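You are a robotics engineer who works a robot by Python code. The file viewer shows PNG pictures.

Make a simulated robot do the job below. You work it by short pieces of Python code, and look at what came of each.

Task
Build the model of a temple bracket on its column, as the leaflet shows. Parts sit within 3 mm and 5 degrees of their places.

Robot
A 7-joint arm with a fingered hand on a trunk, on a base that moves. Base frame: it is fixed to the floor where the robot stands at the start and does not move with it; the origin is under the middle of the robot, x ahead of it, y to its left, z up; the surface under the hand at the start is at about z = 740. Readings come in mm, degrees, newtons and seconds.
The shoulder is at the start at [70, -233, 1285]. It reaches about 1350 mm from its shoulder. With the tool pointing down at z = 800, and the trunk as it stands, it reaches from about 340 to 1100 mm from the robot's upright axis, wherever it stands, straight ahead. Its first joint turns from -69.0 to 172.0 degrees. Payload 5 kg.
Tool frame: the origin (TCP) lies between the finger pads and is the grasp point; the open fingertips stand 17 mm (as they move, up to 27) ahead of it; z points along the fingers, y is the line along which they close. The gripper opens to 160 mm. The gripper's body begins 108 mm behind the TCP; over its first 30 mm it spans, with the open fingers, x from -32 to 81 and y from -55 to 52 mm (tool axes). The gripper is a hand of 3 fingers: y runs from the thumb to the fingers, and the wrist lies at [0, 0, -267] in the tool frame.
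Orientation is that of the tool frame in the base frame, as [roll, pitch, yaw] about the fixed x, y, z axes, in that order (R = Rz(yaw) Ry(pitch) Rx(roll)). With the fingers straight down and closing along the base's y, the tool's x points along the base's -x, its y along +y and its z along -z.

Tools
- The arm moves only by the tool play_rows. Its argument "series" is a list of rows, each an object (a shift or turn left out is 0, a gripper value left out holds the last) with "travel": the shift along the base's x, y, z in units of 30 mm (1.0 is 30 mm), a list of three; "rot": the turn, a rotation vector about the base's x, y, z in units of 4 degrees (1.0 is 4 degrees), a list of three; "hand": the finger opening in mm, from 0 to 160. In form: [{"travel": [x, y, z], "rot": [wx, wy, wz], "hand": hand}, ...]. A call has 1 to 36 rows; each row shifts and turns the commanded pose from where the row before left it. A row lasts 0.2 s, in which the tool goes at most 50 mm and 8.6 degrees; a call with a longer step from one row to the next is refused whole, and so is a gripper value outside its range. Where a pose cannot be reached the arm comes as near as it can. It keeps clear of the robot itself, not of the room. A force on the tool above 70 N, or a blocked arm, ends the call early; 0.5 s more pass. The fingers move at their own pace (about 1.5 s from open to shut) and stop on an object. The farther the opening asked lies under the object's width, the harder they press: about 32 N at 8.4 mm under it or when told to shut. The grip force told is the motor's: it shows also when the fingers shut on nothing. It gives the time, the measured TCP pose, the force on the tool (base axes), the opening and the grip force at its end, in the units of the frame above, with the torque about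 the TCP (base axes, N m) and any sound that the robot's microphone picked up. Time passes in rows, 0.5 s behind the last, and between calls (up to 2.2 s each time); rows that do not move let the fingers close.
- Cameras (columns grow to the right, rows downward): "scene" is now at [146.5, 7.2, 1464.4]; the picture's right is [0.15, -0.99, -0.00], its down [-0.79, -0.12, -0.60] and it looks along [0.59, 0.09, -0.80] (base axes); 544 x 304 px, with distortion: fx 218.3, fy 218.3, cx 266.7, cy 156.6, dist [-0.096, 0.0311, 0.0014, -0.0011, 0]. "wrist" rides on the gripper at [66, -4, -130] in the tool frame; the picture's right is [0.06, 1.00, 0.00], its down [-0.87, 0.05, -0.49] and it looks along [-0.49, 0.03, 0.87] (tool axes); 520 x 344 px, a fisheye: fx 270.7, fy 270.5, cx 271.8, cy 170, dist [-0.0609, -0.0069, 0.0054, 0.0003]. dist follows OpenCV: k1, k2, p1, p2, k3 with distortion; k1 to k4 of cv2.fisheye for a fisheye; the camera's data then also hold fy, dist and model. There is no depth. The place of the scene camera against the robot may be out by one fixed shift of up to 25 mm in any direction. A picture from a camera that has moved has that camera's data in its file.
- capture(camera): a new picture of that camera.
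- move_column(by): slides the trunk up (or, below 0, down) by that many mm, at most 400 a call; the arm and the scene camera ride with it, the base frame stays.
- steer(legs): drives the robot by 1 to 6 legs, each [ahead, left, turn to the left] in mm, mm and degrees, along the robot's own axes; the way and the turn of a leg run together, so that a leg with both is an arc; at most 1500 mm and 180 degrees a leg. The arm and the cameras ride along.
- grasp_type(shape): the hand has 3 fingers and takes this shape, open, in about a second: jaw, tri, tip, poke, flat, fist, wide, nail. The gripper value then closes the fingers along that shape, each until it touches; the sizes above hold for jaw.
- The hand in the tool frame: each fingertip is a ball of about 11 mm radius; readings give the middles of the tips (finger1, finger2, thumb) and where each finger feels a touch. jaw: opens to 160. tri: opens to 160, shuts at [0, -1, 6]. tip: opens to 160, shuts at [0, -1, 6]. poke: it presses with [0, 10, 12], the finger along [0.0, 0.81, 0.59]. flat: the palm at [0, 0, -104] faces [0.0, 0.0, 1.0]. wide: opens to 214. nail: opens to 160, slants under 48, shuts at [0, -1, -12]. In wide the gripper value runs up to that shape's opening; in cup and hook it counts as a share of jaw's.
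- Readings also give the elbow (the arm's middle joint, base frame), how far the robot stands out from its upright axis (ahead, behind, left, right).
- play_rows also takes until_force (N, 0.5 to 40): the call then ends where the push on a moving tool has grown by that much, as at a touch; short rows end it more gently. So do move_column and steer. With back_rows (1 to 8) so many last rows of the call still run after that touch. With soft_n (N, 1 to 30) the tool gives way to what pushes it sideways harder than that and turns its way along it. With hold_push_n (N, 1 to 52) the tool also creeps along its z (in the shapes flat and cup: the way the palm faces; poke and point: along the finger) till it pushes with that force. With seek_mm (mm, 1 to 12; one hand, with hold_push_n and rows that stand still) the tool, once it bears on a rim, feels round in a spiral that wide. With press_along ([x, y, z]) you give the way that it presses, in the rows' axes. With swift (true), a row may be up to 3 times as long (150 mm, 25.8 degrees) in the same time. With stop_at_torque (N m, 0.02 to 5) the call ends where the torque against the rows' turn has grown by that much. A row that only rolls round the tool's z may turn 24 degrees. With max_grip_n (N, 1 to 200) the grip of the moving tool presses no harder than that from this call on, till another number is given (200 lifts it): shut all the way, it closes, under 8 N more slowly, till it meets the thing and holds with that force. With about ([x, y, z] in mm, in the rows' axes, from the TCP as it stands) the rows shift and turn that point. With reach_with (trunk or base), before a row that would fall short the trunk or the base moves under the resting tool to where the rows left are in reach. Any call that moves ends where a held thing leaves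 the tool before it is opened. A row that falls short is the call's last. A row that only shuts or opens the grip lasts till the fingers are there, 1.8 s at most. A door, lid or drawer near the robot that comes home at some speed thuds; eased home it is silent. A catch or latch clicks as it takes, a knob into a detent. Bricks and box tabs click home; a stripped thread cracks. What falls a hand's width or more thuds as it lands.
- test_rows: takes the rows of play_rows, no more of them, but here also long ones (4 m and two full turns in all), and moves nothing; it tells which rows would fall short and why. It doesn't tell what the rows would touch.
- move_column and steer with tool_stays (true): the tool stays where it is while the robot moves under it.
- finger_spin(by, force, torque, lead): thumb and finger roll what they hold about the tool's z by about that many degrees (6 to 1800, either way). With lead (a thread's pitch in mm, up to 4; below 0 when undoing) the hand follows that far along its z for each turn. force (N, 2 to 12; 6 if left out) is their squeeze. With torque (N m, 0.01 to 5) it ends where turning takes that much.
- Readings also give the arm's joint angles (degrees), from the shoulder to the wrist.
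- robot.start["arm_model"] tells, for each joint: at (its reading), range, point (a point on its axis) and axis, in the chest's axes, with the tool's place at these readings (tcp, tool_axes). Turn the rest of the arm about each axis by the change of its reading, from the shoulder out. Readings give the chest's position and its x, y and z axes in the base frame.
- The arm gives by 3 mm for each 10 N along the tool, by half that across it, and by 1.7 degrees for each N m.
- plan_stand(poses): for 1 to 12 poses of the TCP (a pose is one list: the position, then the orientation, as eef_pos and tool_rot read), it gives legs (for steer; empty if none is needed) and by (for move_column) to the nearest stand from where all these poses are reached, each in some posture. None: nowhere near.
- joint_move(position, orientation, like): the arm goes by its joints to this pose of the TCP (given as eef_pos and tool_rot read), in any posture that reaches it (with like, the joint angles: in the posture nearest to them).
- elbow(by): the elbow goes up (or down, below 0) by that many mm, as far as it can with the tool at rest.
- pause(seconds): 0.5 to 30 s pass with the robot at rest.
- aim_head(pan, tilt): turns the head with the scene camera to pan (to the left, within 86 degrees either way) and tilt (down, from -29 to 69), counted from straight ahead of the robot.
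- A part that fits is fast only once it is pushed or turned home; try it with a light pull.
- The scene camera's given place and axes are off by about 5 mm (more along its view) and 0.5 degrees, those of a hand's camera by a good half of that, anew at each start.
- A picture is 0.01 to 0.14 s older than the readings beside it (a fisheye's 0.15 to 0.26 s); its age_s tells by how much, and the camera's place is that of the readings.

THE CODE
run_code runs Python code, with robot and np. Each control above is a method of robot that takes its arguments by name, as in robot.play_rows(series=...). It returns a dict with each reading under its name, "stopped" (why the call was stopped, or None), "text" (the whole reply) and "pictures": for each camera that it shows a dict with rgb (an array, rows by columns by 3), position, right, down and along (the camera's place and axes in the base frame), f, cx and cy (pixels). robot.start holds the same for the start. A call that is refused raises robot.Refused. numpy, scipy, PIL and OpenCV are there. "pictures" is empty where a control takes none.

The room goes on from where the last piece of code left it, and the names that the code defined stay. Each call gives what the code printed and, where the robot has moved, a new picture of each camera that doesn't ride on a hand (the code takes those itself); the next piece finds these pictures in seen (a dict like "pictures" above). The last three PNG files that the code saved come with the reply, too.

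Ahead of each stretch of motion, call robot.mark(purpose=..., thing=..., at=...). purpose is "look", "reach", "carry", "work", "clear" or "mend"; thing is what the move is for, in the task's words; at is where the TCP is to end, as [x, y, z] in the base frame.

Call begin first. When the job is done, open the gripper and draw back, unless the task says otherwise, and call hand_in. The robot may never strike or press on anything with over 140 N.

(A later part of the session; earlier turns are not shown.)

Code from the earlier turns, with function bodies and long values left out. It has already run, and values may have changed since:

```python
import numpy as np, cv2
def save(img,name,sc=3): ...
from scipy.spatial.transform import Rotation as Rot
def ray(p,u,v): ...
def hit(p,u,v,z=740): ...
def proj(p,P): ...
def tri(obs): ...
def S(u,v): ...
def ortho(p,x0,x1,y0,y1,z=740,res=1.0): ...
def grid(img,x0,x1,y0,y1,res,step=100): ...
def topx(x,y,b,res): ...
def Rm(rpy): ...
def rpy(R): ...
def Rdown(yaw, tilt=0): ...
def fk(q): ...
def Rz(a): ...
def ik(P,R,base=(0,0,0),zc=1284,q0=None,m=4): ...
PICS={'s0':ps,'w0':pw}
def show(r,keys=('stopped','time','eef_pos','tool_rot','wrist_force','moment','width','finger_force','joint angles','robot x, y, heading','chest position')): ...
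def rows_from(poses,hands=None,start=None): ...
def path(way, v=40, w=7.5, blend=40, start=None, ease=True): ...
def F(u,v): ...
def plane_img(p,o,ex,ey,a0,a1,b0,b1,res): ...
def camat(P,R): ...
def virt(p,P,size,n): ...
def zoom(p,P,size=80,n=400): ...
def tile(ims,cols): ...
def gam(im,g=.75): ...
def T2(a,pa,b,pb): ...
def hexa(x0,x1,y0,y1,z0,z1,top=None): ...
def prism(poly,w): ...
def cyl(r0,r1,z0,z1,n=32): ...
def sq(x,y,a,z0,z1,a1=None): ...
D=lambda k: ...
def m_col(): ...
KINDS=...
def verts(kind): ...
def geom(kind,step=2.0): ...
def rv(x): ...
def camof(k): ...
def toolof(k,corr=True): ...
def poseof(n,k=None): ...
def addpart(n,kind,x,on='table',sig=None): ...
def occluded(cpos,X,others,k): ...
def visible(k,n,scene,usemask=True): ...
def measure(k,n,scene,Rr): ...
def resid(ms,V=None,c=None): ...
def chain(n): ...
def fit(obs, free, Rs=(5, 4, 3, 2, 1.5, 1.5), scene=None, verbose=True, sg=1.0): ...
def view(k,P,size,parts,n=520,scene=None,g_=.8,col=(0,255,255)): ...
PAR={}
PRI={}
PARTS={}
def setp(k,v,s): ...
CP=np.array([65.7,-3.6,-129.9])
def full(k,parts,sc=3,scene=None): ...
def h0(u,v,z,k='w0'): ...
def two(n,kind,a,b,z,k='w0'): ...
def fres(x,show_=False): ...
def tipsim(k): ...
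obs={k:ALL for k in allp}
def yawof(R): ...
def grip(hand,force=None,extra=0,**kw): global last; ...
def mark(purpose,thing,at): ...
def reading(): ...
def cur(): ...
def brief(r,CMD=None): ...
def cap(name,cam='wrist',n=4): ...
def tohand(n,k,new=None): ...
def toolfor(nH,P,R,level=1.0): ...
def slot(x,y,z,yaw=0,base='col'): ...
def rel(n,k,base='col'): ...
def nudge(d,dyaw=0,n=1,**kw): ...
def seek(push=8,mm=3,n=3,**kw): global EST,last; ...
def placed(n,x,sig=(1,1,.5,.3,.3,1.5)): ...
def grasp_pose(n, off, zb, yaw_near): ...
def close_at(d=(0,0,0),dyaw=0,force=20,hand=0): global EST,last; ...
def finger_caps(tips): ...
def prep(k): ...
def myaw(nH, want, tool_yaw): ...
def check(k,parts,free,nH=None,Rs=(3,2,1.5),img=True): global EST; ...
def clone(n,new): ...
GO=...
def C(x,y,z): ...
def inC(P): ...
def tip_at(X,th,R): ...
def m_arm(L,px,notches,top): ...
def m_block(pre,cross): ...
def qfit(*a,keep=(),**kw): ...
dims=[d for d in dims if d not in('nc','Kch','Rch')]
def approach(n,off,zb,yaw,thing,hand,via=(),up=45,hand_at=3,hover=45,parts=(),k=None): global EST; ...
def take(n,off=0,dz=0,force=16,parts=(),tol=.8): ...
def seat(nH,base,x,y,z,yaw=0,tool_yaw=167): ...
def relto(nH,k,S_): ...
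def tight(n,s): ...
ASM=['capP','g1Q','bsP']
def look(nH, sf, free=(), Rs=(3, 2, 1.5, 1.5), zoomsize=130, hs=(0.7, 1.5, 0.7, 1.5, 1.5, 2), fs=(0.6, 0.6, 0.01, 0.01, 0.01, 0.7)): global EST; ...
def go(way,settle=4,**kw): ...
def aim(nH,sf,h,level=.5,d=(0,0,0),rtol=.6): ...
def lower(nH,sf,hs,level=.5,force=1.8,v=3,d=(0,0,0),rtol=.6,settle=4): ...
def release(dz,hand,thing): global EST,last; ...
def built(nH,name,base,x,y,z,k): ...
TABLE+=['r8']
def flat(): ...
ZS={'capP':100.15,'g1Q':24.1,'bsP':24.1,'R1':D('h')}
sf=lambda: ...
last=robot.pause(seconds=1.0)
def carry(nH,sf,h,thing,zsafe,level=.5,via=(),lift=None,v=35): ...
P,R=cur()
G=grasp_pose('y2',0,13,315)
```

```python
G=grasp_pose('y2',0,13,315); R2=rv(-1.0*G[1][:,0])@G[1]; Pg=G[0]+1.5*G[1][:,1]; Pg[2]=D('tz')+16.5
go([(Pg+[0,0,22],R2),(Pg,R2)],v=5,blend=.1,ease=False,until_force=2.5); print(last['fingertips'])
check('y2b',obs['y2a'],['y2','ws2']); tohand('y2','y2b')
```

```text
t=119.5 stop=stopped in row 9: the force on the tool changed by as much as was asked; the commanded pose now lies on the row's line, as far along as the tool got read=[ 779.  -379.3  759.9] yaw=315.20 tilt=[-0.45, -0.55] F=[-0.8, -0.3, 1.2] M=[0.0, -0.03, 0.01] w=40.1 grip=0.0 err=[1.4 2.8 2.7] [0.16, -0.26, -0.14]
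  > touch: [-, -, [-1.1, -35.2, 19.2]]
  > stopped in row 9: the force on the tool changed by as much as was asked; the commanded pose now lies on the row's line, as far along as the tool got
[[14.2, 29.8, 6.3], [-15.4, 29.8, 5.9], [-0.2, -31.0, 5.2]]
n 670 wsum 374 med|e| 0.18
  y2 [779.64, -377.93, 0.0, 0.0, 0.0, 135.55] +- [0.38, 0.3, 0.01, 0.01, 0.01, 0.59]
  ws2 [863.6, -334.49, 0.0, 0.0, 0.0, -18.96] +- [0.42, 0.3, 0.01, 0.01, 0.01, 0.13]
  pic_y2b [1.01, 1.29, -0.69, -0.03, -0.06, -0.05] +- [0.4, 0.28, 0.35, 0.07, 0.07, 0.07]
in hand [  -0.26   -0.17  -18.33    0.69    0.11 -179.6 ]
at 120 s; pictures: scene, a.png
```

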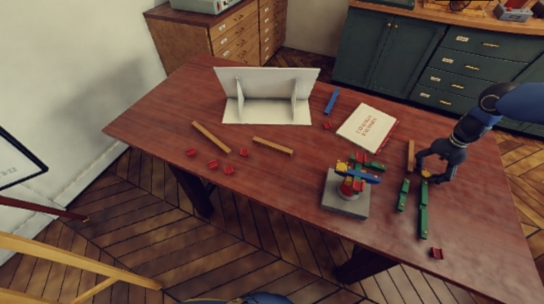

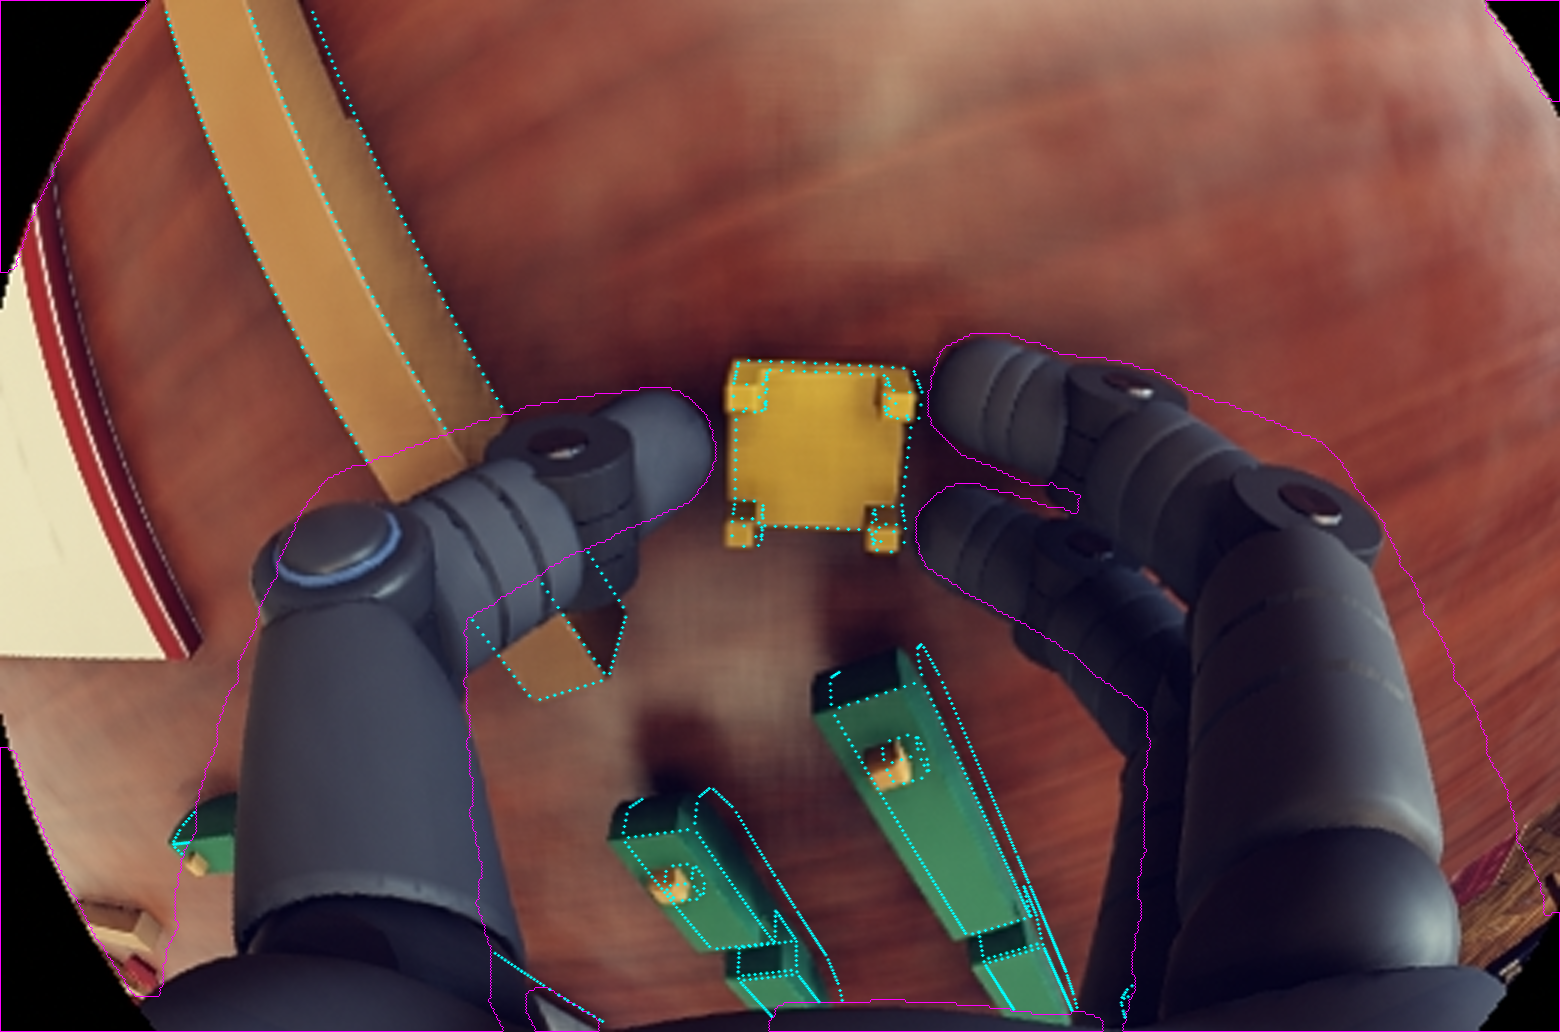

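```python
PAR['y2'][:]=[778.69,-380.99,0,0,0,135.34]; PAR['ws2'][:]=[861.84,-338.58,0,0,0,-18.94]
PAR['pic_y2b'][:2]+=[-2,-3.5]; PRI['pic_y2b']=(PAR['pic_y2b'].copy(),np.array([3,3,3,.1,.1,.1]))
qfit({'y2b':obs['y2a']},['pic_y2b'],Rs=(5,3,2,1.5),keep=['pic_y2b'])
def readprior(k,s=1.0):
    p=PICS[k]; P,R=toolof(k,False); Pe,Re=p['eef']; Rr=Rot.from_matrix([R,Re]).mean().as_matrix()
    PRI['pic_'+k]=(np.r_[(P+Pe)/2+Rr@CP-p['position'],np.degrees(Rot.from_matrix(Rr@R.T).as_rotvec())],np.array([s,s,s,.07,.07,.07]))
Cs=np.array([PICS[k]['eef'][1].T@(PICS[k]['position']-PICS[k]['eef'][0]) for k in PICS if 'eef' in PICS[k] and PICS[k]['model']=='fisheye']); print(Cs.mean(0),Cs.std(0),len(Cs))
clone('y1','y1m'); PAR['y1'][:]=[635.4,205.4,0,0,0,-8.23]
G2={'w0':GO['w0'],'w5':GO['w5'],'w6':GO['w6'],'w7':GO['w7'],'c0':GO['c0'],'c6':[n for n in GO['c6'] if n!='bs']+['r7'],'bsa':obs['bsa'],'r1a':obs['r1a'],'r7a':obs['r7a'],'y1a':obs['y1a'],'y1d':['y1m']+obs['y1d'][1:],'y2a':obs['y2a'],'y2b':obs['y2a'],
    'bse':obs['bse'],'p5':obs['p5']+['y1'],'p9':obs['p9'],'p13':obs['p13']}
for k in ('bse','p5','p9','p13'):
    ren={n:n+'@'+k for n in G2[k] if n in ASM}
    for n,m in ren.items():
        clone(n,m); PARTS[m]['on']=ren.get(PARTS[n]['on'],PARTS[n]['on']); tight(m,[1,1,.01,.01,.01,1])
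    G2[k]=list(dict.fromkeys(ren.get(n,n) for n in G2[k]))
for k in G2: readprior(k,1.3 if k in('w5','w6','w7') else 1.0)
fr=sorted({n for v in G2.values() for n in v})
for n in fr:
    if PARTS[n]['on']=='table': tight(n,[20,20,.01,.01,.01,20])
# heights of built parts follow the sizes
_poseof=poseof
ZF={}
def poseof(n,k=None):
    b=n.split('@')[0]
    if '@' in n and b in ZF: PAR[n][2]=ZF[b]()
    return _poseof(n,k)
ZF.update(capP=lambda:D('CH'),g1Q=lambda:D('Khf'),bsP=lambda:D('Khf'),R1=lambda:D('h'),R2=lambda:D('h'),Y1=lambda:D('h'))
for kk in KINDS: KINDS[kk]=(KINDS[kk][0],list(dict.fromkeys(KINDS[kk][1]+['CH','Khf','h'])))
for k in dims: PRI[k]=(PAR[k].copy(),PRI[k][1])
qfit(G2,fr+dims+['he6','tz']+['pic_'+k for k in G2],Rs=(2,1.5,1.5,1.5),keep=['he6','col','y2','ws2','bl','gl']+['pic_'+k for k in G2])
```

```text
n 988 wsum 566 med|e| 0.16
  pic_y2b [-0.96, -2.44, -1.06, -0.06, -0.09, -0.02] +- [0.22, 0.2, 0.22, 0.08, 0.06, 0.04]
[  65.96   -3.35 -129.66] [1.05 1.06 0.82] 57
n 32889 wsum 12849 med|e| 0.16
  bl [1187.16, -30.14, 0.0, 0.0, 0.0, -20.42] +- [0.98, 0.72, 0.01, 0.01, 0.01, 0.19]
  col [657.14, -37.68, 0.0, 0.0, 0.0, -12.74] +- [0.34, 0.34, 0.01, 0.01, 0.01, 0.09]
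  gl [623.29, -316.11, 0.0, 0.0, 0.0, -18.41] +- [0.48, 0.46, 0.01, 0.01, 0.01, 0.08]
  ws2 [861.92, -337.66, 0.0, 0.0, 0.0, -18.96] +- [0.57, 0.53, 0.01, 0.01, 0.01, 0.1]
  y2 [779.14, -380.17, 0.0, 0.0, 0.0, 135.42] +- [0.53, 0.52, 0.01, 0.01, 0.01, 0.32]
  he6 [-1.63, -0.61, 0.83, -0.04, 0.18, 0.11] +- [0.35, 0.34, 1.26, 0.03, 0.05, 0.06]
  pic_w0 [0.77, -0.52, -0.19, 0.01, -0.02, -0.04] +- [0.55, 0.56, 0.48, 0.05, 0.05, 0.04]
  pic_w5 [2.12, 2.06, -1.58, 0.02, 0.04, -0.01] +- [0.51, 0.46, 0.47, 0.05, 0.06, 0.03]
  pic_w6 [1.44, 2.02, 0.82, 0.0, -0.01, 0.01] +- [0.44, 0.41, 0.39, 0.05, 0.06, 0.03]
  pic_w7 [0.89, -0.56, -0.56, -0.05, 0.02, 0.38] +- [0.45, 0.44, 0.34, 0.05, 0.06, 0.03]
  pic_c0 [-0.72, -0.06, -0.2, 0.07, 0.06, -0.07] +- [0.43, 0.42, 0.32, 0.05, 0.06, 0.05]
  pic_c6 [0.51, -0.01, 1.64, 0.07, -0.08, -0.04] +- [0.43, 0.44, 0.3, 0.04, 0.05, 0.03]
  pic_bsa [1.88, 0.32, -0.6, -0.0, 0.02, -0.03] +- [0.51, 0.52, 0.39, 0.06, 0.07, 0.05]
  pic_r1a [-0.72, -0.55, -0.69, -0.05, 0.0, -0.1] +- [0.45, 0.48, 0.33, 0.06, 0.06, 0.04]
  pic_r7a [0.47, -0.85, -1.12, -0.03, 0.03, 0.05] +- [0.58, 0.58, 0.36, 0.06, 0.06, 0.05]
  pic_y1a [-0.89, -1.12, 1.42, -0.04, 0.07, -0.01] +- [0.44, 0.42, 0.37, 0.05, 0.06, 0.05]
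  pic_y1d [-0.42, -1.26, -0.55, -0.02, 0.07, -0.0] +- [0.52, 0.48, 0.41, 0.06, 0.06, 0.06]
  pic_y2a [-0.45, 0.02, 1.65, 0.05, -0.03, 0.01] +- [0.64, 0.63, 0.41, 0.06, 0.06, 0.05]
  pic_y2b [0.26, -0.88, -0.93, -0.04, -0.04, -0.01] +- [0.64, 0.62, 0.37, 0.06, 0.06, 0.05]
  pic_bse [-0.58, -1.0, -0.04, -0.05, 0.07, -0.05] +- [0.43, 0.43, 0.32, 0.05, 0.06, 0.04]
  pic_p5 [0.77, 0.42, 0.8, 0.02, -0.05, -0.01] +- [0.44, 0.45, 0.31, 0.04, 0.05, 0.03]
  pic_p9 [0.19, 0.97, 0.45, 0.04, -0.16, 0.02] +- [0.46, 0.49, 0.34, 0.05, 0.05, 0.04]
  pic_p13 [0.0, -0.32, -0.03, -0.02, 0.02, 0.05] +- [0.43, 0.41, 0.34, 0.04, 0.05, 0.03]
w=19.80(0.05) h=25.58(0.13) nw=20.22(0.13) he=10.25(1.79) cl=23.82(3.70) ps=7.69(0.09) ph=6.51(0.14) Ls=144.09(0.23) px=54.05(0.10) Lws=180.02(0.39) Lwl=261.67(3.37) ww=20.03(0.07) wh=23.34(0.13) Ka=57.99(0.13) Kc=20.72(0.11) Kht=13.58(0.42) Khf=23.74(0.26) KH=35.66(0.28) Kb=42.28(2.90) Ra=31.97(0.07) Rc=20.98(0.11) Rht=6.81(0.23) Rhf=11.64(0.18) RH=19.75(0.18) Rb=23.06(0.47) Ll=239.80(0.47) pxl=102.05(0.24) Lb=224.64(1.67) Pa=159.19(0.24) Ph=34.34(0.30) CH=100.13(0.31) Crt=25.13(0.26) Ts=15.79(1.05) Th=11.24(1.00) Tt=15.71(0.70) tz=740.66(1.27)
at 120 s; pictures: none, as the robot has not moved
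```

```python
Pc,Rc=poseof('col'); 
ZS={'capP':D('CH'),'g1Q':24.0,'bsP':24.0,'R1':25.7,'R2':25.7,'Y1':25.7}
for n in ASM: PAR[n][:]=PAR[n+'@p13']
PAR['bsP'][1]=PAR['bsP@p5'][1]; flat()
for n in ASM: print(n,PAR[n],rel(n,None))
EST=toolof('y2b'); tohand('y2','y2b')
grip(0,10)
mark('carry','yellow cross block (step 6)',EST[0]+[0,0,14])
go([(EST[0]+[0,0,14],EST[1])],v=5,ease=False,settle=4); print(last['fingertips'])
PAR['y2H'][1]=.4; tight('y2H',[1,1.5,.6,4,3,2]); check('y2c',['y2H']+obs['y2a'][1:],['y2H'],img=False,Rs=(4,3,2,1.5))
save(np.hstack([view('y2c','y2H',70,['y2H'],600),gam(zoom(camof('y2c'),EST[0]-[0,0,10],70,600)[0],.6)]),'b.png',1)
```

```text
capP [ -0.33   0.71 100.13   0.     0.    -0.07] [ -0.33   0.71 100.13   0.     0.    -0.07]
g1Q [ -0.53   0.3   24.     0.     0.   180.04] [ -0.86   1.01 124.13   0.     0.   179.97]
bsP [-0.41  0.51 24.    0.    0.   89.66] [ -0.73   1.22 124.13   0.     0.    89.59]
R1 [-54.07   0.04  25.7    0.     0.   180.26] [ 53.21   0.94 149.83   0.     0.     0.23]
R2 [ 54.71   0.13  25.7    0.     0.   179.49] [-55.57   0.92 149.83   0.     0.    -0.54]
Y1 [ 54.39   0.33  25.7    0.     0.   270.59] [ -0.68  55.62 149.83   0.     0.     0.19]
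in hand [  -0.01    0.05  -18.06    0.71    0.1  -179.76]
t=121.0 stop=None read=[ 779.  -379.2  759.9] yaw=315.20 tilt=[-0.47, -0.58] F=[-0.1, 0.2, -0.1] M=[-0.03, -0.02, 0.01] w=29.2 grip=9.9
  > mean force: [0.15, -0.03, 0.6]
  > touch: [[14.8, 15.5, 6.6], [-15.1, 16.5, 5.9], [0.3, -15.9, 7.2]]
  tips [[14.5, 24.7, 6.1], [-15.0, 25.5, 5.6], [0.3, -25.1, 3.9]]
t=122.5 stop=None read=[ 779.3 -379.7  772.1] yaw=315.20 tilt=[-0.43, -0.59] F=[0.1, 0.7, -0.1] M=[0.04, 0.0, 0.0] w=29.2 grip=10.0 err=[ 0.1  0.3 -0.7] [-0.02, -0.0, 0.02]
  > mean force: [-0.23, 0.07, 0.17]
  > touch: [[14.7, 16.5, 7.0], [-14.7, 17.1, 5.7], [0.0, -15.7, 7.1]]
[[14.5, 24.7, 6.1], [-15.0, 25.5, 5.6], [0.3, -25.1, 3.9]]
n 1033 wsum 531 med|e| 0.12
  y2H [-0.02, -0.7, -18.08, 0.39, 0.16, -180.18] +- [0.35, 0.34, 0.49, 1.29, 1.0, 0.55]
  pic_y2c [-0.36, -1.3, -0.77, -0.0, 0.01, -0.04] +- [0.28, 0.24, 0.28, 0.07, 0.06, 0.04]
at 123 s; pictures: scene, b.png
```

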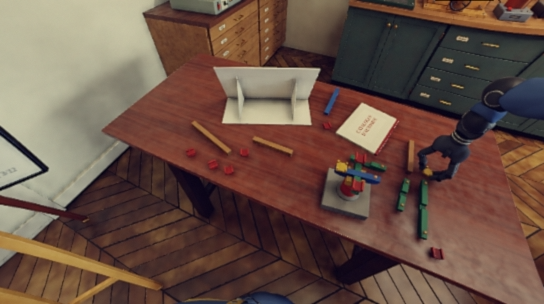

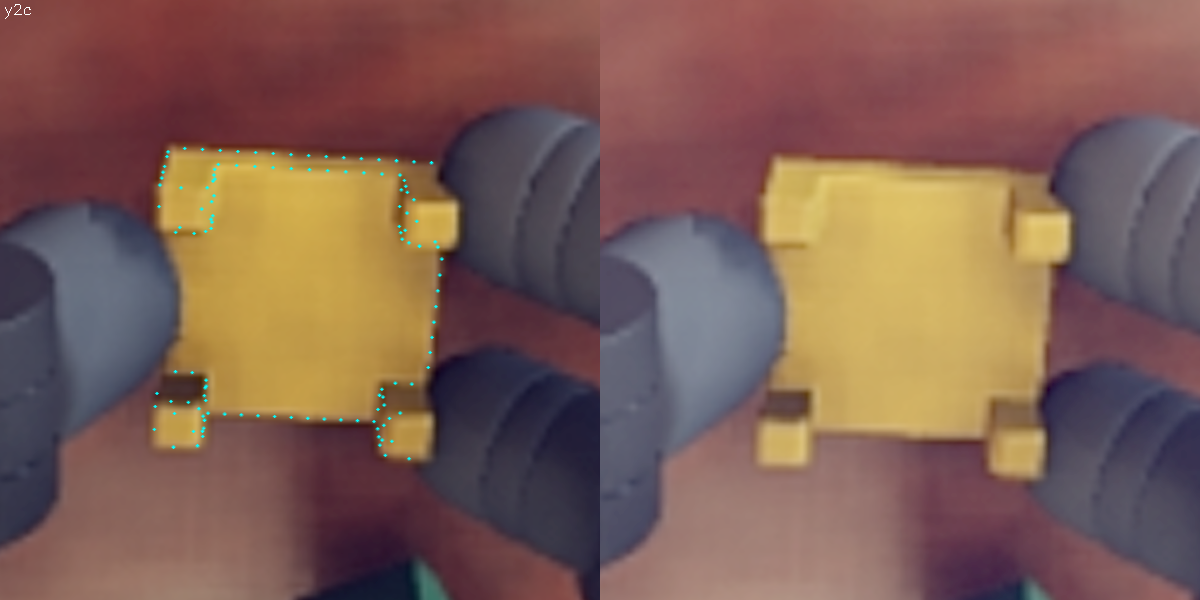

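```python
TABLE.remove('y2')
sf=lambda: seat('y2H','bsP',-D('px'),0,ZS['Y1'],tool_yaw=257)
carry('y2H',sf,10.5,'yellow cross block (step 6)',945,v=30,lift=905)
look('y2H',sf,['g1Q','capP','bsP','R1','R2','Y1'],hs=(1,1.5,.6,3,2,2))
```

```text
hover [645.14 -89.12 919.06] 257.03502628282956
t=127.0 stop=None read=[645.5 -88.2 919.9] yaw=257.00 tilt=[-0.15, 0.13] F=[0.4, 0.9, 0.2] M=[0.0, -0.03, -0.03] w=29.2 grip=9.5 err=[0.4 1.  0.8] [0.16, -0.06, -0.04]
  > mean force: [0.11, -0.19, -0.17]
  > touch: [[14.9, 16.2, 6.2], [-15.3, 16.5, 5.8], [-0.3, -15.5, 6.7]]
n 2790 wsum 952 med|e| 0.16
  y2H [0.03, -0.62, -18.16, -0.1, -0.78, -180.0] +- [0.32, 0.34, 0.48, 1.24, 0.81, 0.59]
  g1Q [-0.54, 0.29, 24.0, 0.0, 0.0, 180.0] +- [0.27, 0.29, 0.01, 0.01, 0.01, 0.4]
  capP [-0.1, 0.74, 100.13, 0.0, 0.0, -0.01] +- [0.24, 0.3, 0.01, 0.01, 0.01, 0.33]
  bsP [-0.26, 0.84, 24.0, 0.0, 0.0, 89.89] +- [0.22, 0.31, 0.01, 0.01, 0.01, 0.35]
  R1 [-54.04, -0.07, 25.7, 0.0, 0.0, 180.33] +- [0.4, 0.36, 0.01, 0.01, 0.01, 0.65]
  R2 [54.61, -0.16, 25.7, 0.0, 0.0, 179.48] +- [0.37, 0.35, 0.01, 0.01, 0.01, 0.65]
  Y1 [54.31, 0.16, 25.7, 0.0, 0.0, 270.58] +- [0.34, 0.24, 0.01, 0.01, 0.01, 0.52]
p14 held vs seat [-1.48  1.11 11.93 -0.57  0.4  -0.12]
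at 127 s; pictures: scene, b.png
```

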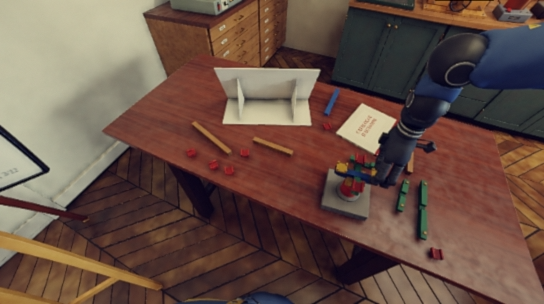

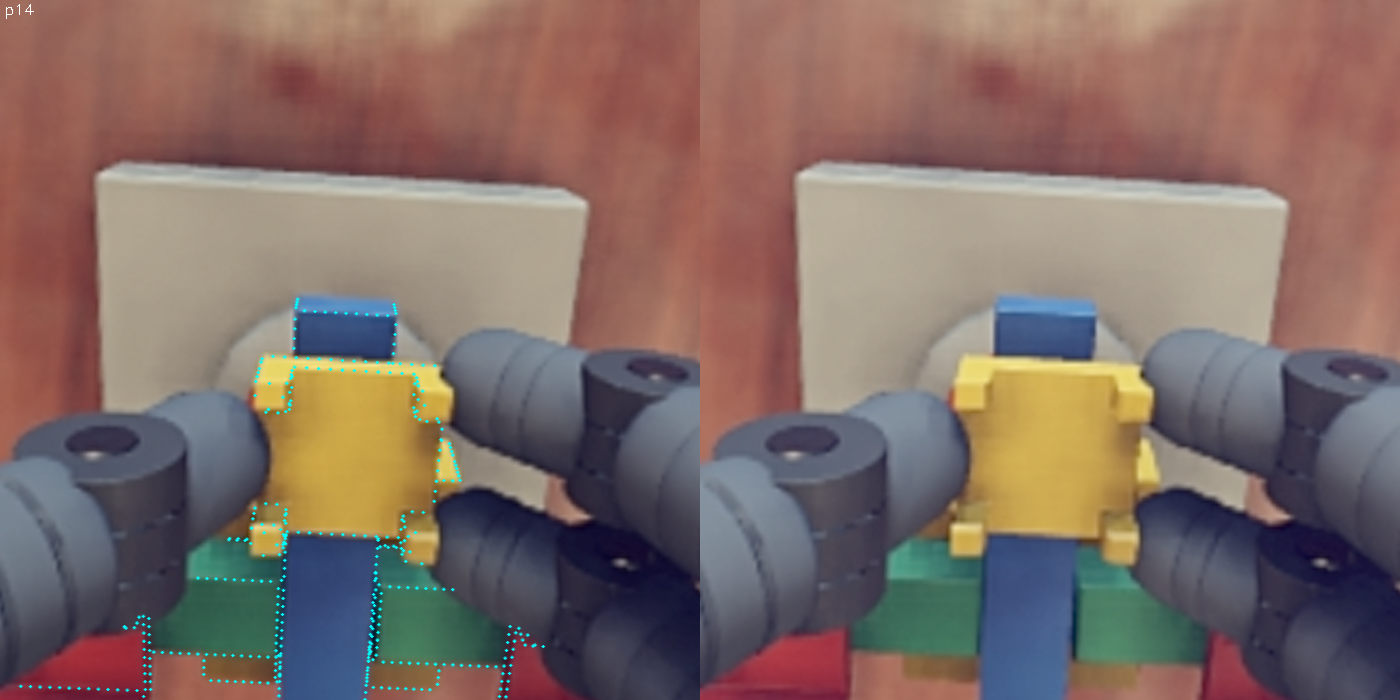

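```python
def onpeg(nH,sf,free,k,d=(0,0,0)):
    e=relto(nH,k,sf())
    for it in range(3):
        if np.linalg.norm(e[:2]-np.array(d[:2]))<(1.0 if it==0 else 1.2) and abs(e[5])<2: break
        lower(nH,sf,[8.4],d=d); k=look(nH,sf,free,fs=(.3,.3,.01,.01,.01,.4)); e=relto(nH,k,sf())
    else: print('not aligned'); return k
    lower(nH,sf,[min(8.4,e[2]),3.8],v=2.0,d=d)
    return look(nH,sf,free,fs=(.4,.4,.5,1,1,.5))
k=onpeg('y2H',sf,['capP','g1Q','bsP'],'p14',d=(.1,-.2,0))
```

```text
t=128.4 stop=None read=[646.1 -89.3 916.5] yaw=256.97 tilt=[-0.16, 0.15] F=[-1.0, 0.2, -0.7] M=[0.04, -0.01, 0.01] w=29.4 grip=10.1 err=[ 0.3 -0.1 -0.5] [-0.02, 0.03, -0.05]
  > mean force: [-0.09, -0.1, 0.06]
  > touch: [[15.3, 15.5, 5.6], [-15.4, 15.7, 6.9], [-0.2, -15.8, 6.9]]
n 2776 wsum 990 med|e| 0.16
  y2H [0.13, -0.48, -18.24, -0.5, -1.64, -179.65] +- [0.32, 0.28, 0.5, 1.01, 0.79, 0.56]
  capP [-0.15, 0.83, 100.13, 0.0, 0.0, -0.03] +- [0.19, 0.2, 0.01, 0.01, 0.01, 0.22]
  g1Q [-0.53, 0.39, 24.0, 0.0, 0.0, 180.17] +- [0.19, 0.19, 0.01, 0.01, 0.01, 0.24]
  bsP [-0.29, 0.89, 24.0, 0.0, 0.0, 89.8] +- [0.17, 0.19, 0.01, 0.01, 0.01, 0.23]
p15 held vs seat [ 0.38 -1.16  8.   -1.32  1.    0.34]
t=130.0 stop=None read=[645.2 -89.5 912.6] yaw=257.06 tilt=[0.26, 0.17] F=[-0.4, -0.9, -0.5] M=[-0.03, 0.02, 0.01] w=29.4 grip=10.2 err=[-0.2 -0.5  0.1] [-0.58, 0.17, 0.05]
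  > mean force: [0.05, 0.05, -0.23]
  > touch: [[14.8, 16.4, 6.3], [-15.9, 16.2, 5.4], [0.3, -16.5, 6.8]]
n 2794 wsum 1006 med|e| 0.17
  y2H [0.19, -0.49, -18.18, -0.66, -1.97, -179.64] +- [0.32, 0.28, 0.5, 1.0, 0.76, 0.55]
  capP [-0.2, 0.89, 100.03, -0.16, -0.03, -0.1] +- [0.28, 0.31, 0.36, 0.48, 0.49, 0.3]
  g1Q [-0.56, 0.44, 24.0, 0.04, 0.09, 180.2] +- [0.26, 0.32, 0.35, 0.6, 0.56, 0.38]
  bsP [-0.24, 0.93, 23.97, 0.23, -0.22, 89.81] +- [0.28, 0.31, 0.36, 0.57, 0.63, 0.3]
p16 held vs seat [ 0.14 -0.94  4.27 -1.55  0.79  0.41]
at 130 s; pictures: scene, b.png
```

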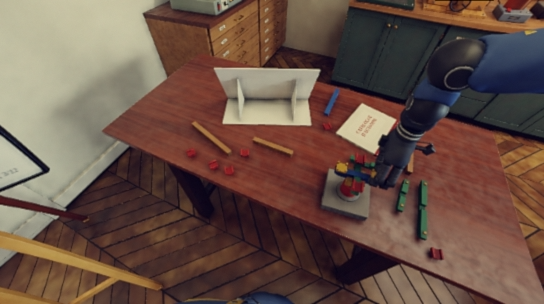

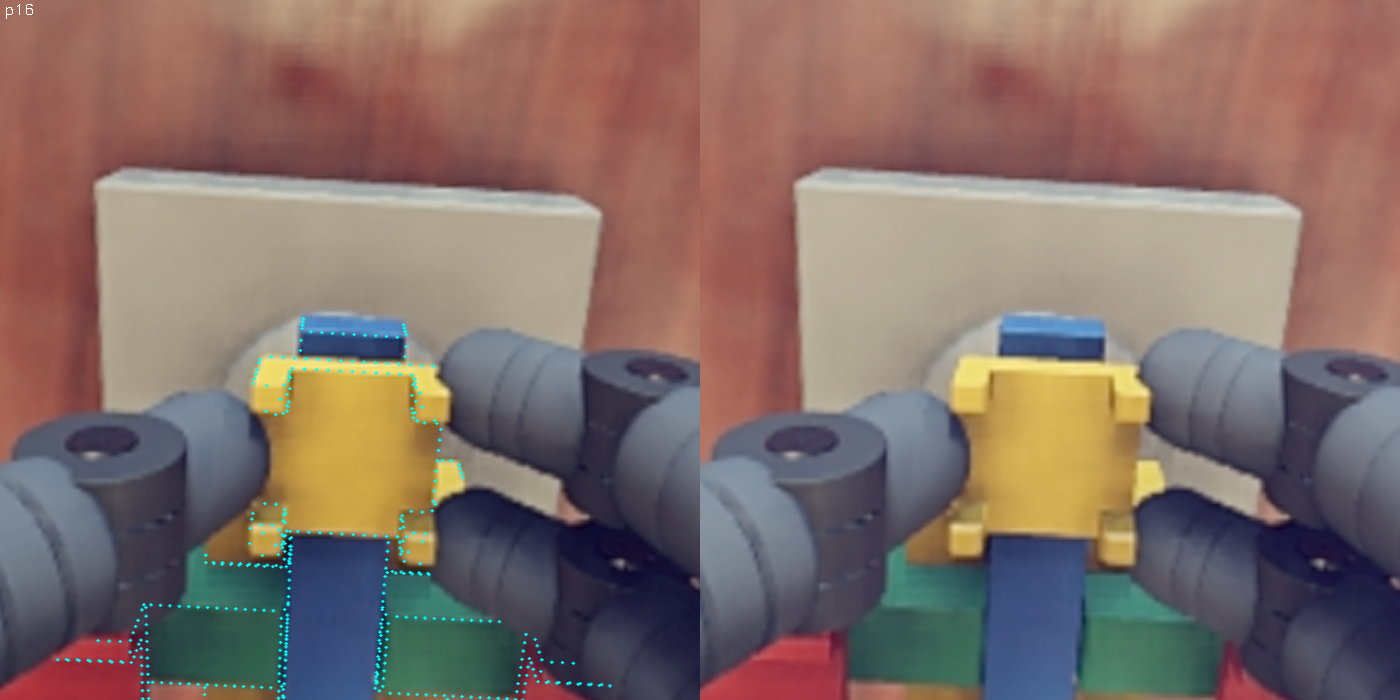

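```python
flat(); built('y2H','Y2','bsP',-D('px'),0,25.7,'p16'); ZS['Y2']=25.7
nudge(Rc@[0,.3,-3.4],n=2,until_force=1.8,settle=0)
release(0,46,'yellow cross block (step 6)')
look(None,None,['Y2'],fs=None); flat()
```

```text
t=130.9 stop=None read=[645.9 -89.  909.1] yaw=256.99 tilt=[0.3, 0.15] F=[0.8, 0.9, -0.1] M=[0.0, 0.01, 0.0] w=29.3 grip=9.9 err=[ 0.6  0.1 -0.2] [-0.08, -0.0, -0.03]
  > touch: [[15.1, 16.3, 6.1], [-15.4, 16.0, 6.3], [-0.6, -15.7, 7.2]]
t=132.2 stop=None read=[645.9 -88.9 909.1] yaw=257.00 tilt=[0.3, 0.15] F=[0.8, 0.8, 0.2] M=[0.04, -0.04, -0.01] w=45.1 grip=0.1
  > mean force: [0.1, 0.1, 0.01]
  tips [[15.3, 34.5, 6.0], [-15.3, 33.8, 7.0], [-0.7, -35.3, 5.2]]
n 2822 wsum 1082 med|e| 0.18
  Y2 [-54.6, -0.19, 25.86, -0.29, 0.66, 0.73] +- [0.38, 0.25, 0.59, 0.94, 0.84, 0.46]
at 132 s; pictures: scene, b.png
```

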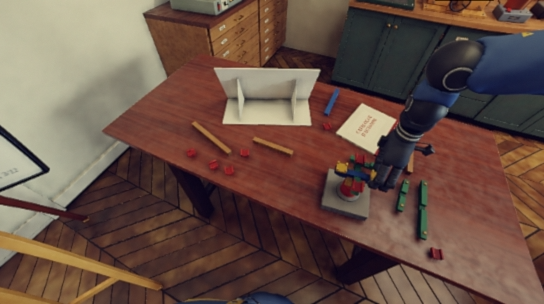

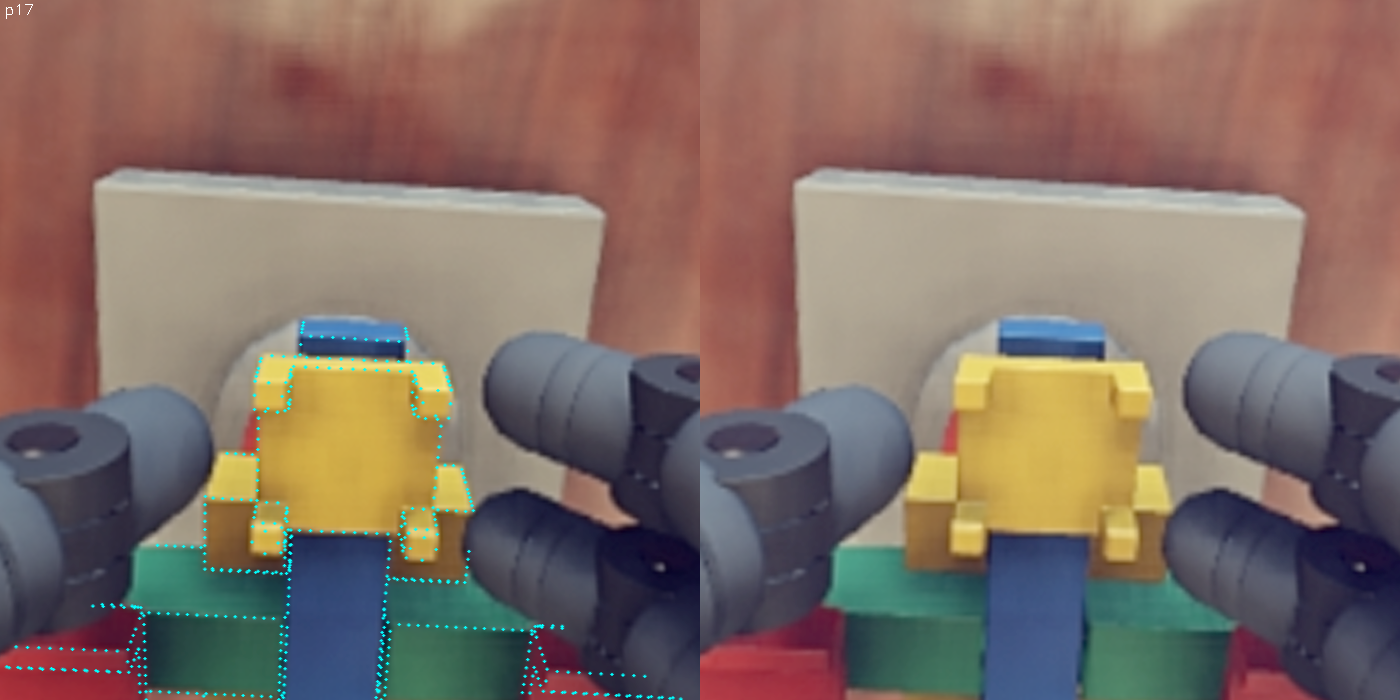

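```python
def raw(k,P,s,n=520,g=.7):
    if isinstance(P,str): P=poseof(P)[0]+[0,0,12]
    return gam(zoom(camof(k),P,s,n)[0],g)
Pb,Rb=poseof('bl')
save(tile([view('w2','bl',220,['bl'],520),view('w3','bl',220,['bl'],520),view('w5','bl',200,['bl'],520),raw('w2','bl',220),raw('w0','bl',200),raw('w5','bl',200)],3),'a.png',1)
save(tile([raw('y2b','ws2',70),raw('y2c','ws2',70),raw('y1a','ws1',120),raw('y1e','ws1',120),raw('w4','wl',200),raw('w1','wl',200)],3),'b.png',1)
```

```text
at 132 s; pictures: a.png, b.png
```

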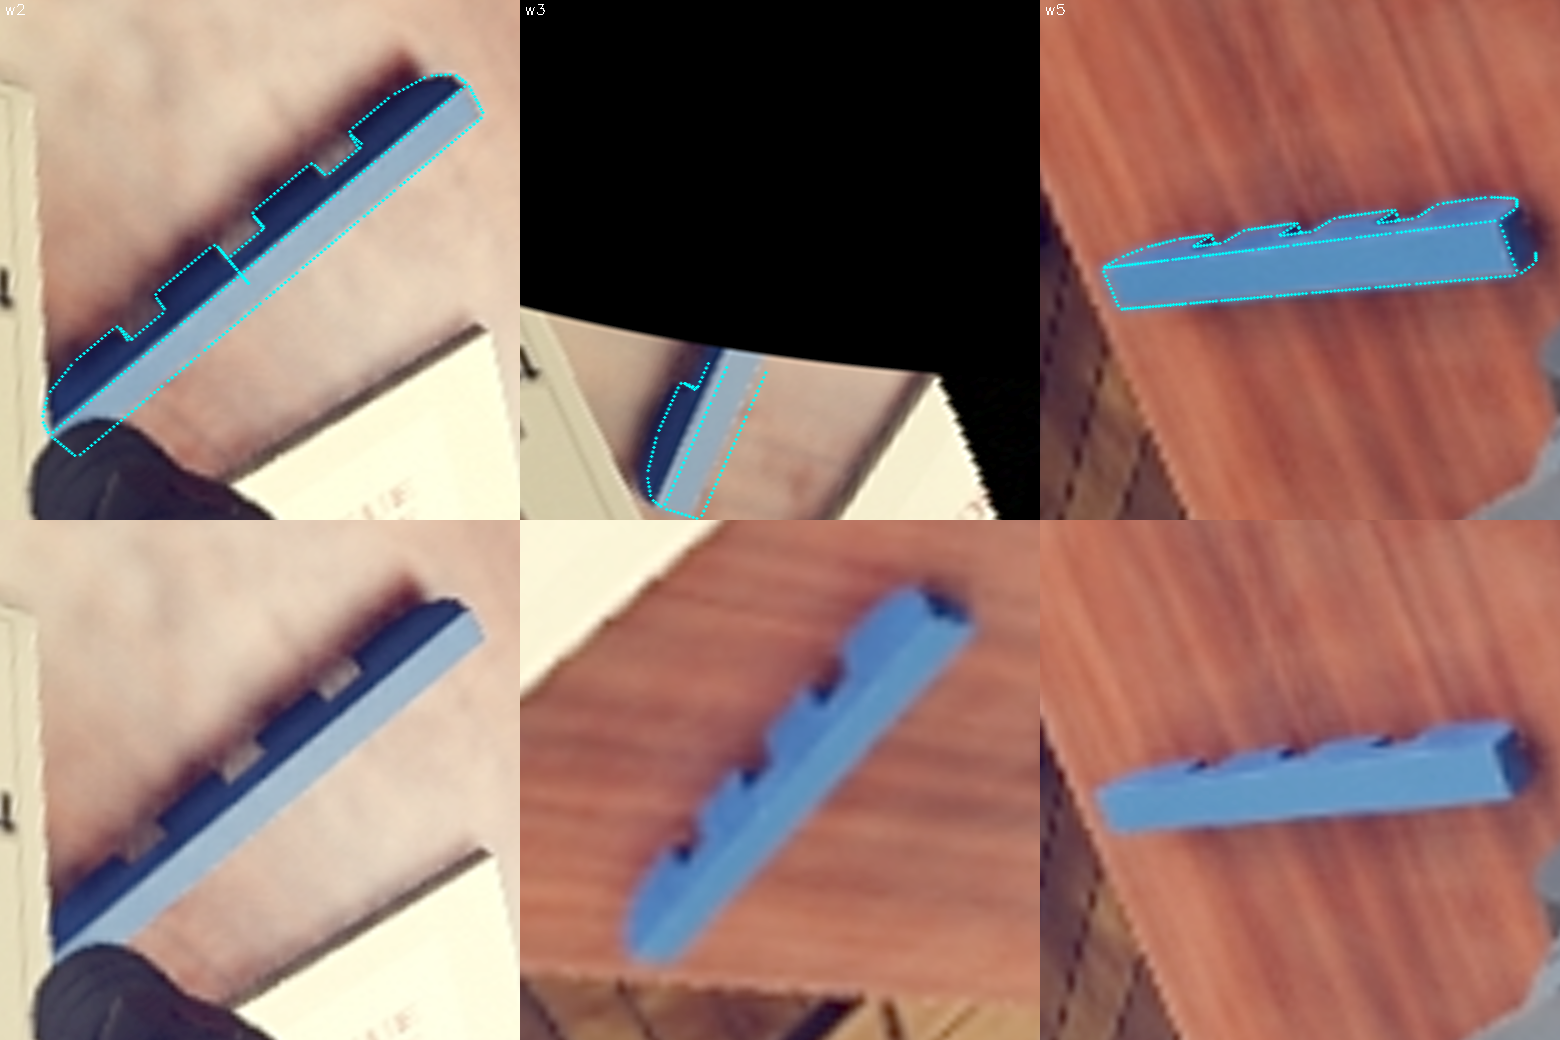

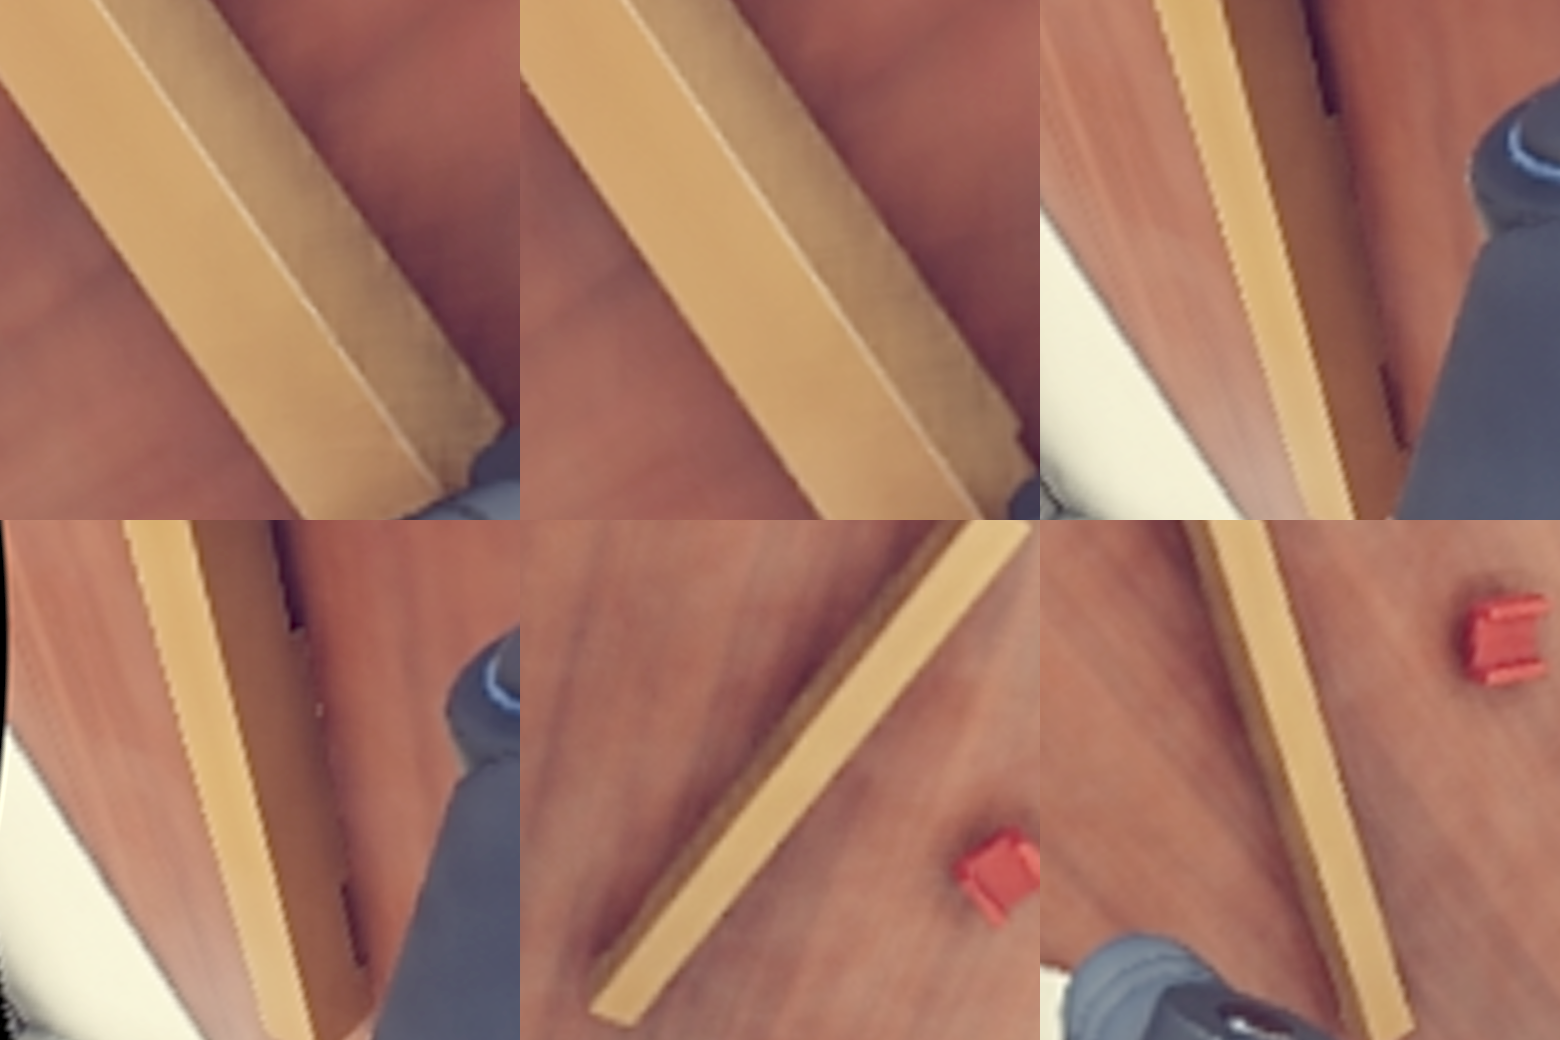

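```python
def approach(n,off,zb,yaw,thing,hand,via=(),up=45,hand_at=3,hover=45,parts=(),k=None):
    global EST
    P,R=cur(); G=grasp_pose(n,off,zb,yaw); mark('reach',thing,G[0]); print('grasp',G[0],yawof(G[1]))
    go([(P+[0,0,up],R)]+list(via)+[(G[0]+[0,0,hover],G[1]),G],hand=hand,hand_at=hand_at,blend=30,settle=3)
    k=k or n+'a'; cap(k); ps_=[n]+list(parts); obs[k]=ps_
    PRI['pic_'+k]=(PRI['pic_'+k][0],np.array([1.5,1.5,1.2,.08,.08,.08])); tight(n,[3,3,.01,.01,.01,3])
    fit({k:ps_},['pic_'+k],Rs=(7,5,3),verbose=False)
    qfit({k:ps_},[n,'pic_'+k],Rs=(3,2,1.5),keep=[n,'pic_'+k])
    EST=toolof(k); tohand(n,k); save(full(k,ps_),'a.png',1)
approach('gl',29,21.4,165,'long green arm (step 7)',35,via=[((648,-240,945),Rdown(200)),((651,-322,870),Rdown(165))],parts=['g2','g3','ws2','col','r8'])
```

```text
grasp [ 650.81 -325.27  767.66] 161.5860560978935
t=136.3 stop=None read=[ 648.4 -325.9  766.9] yaw=161.64 tilt=[0.12, 0.1] F=[0.2, 0.6, -0.4] M=[0.01, 0.04, 0.0] w=35.3 grip=0.1 err=[-2.4 -0.6 -0.8] [0.1, -0.12, 0.05]
  > mean force: [0.41, 0.16, -0.28]
n 733 wsum 488 med|e| 0.16
  gl [623.53, -316.49, 0.0, 0.0, 0.0, -18.43] +- [0.22, 0.19, 0.01, 0.01, 0.01, 0.07]
  pic_gla [-0.23, -0.99, 0.48, 0.05, -0.04, -0.05] +- [0.22, 0.26, 0.26, 0.06, 0.06, 0.05]
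in hand [ 26.77  -1.71 -26.19   0.12  -0.09 179.94]
at 136 s; pictures: scene, a.png
```

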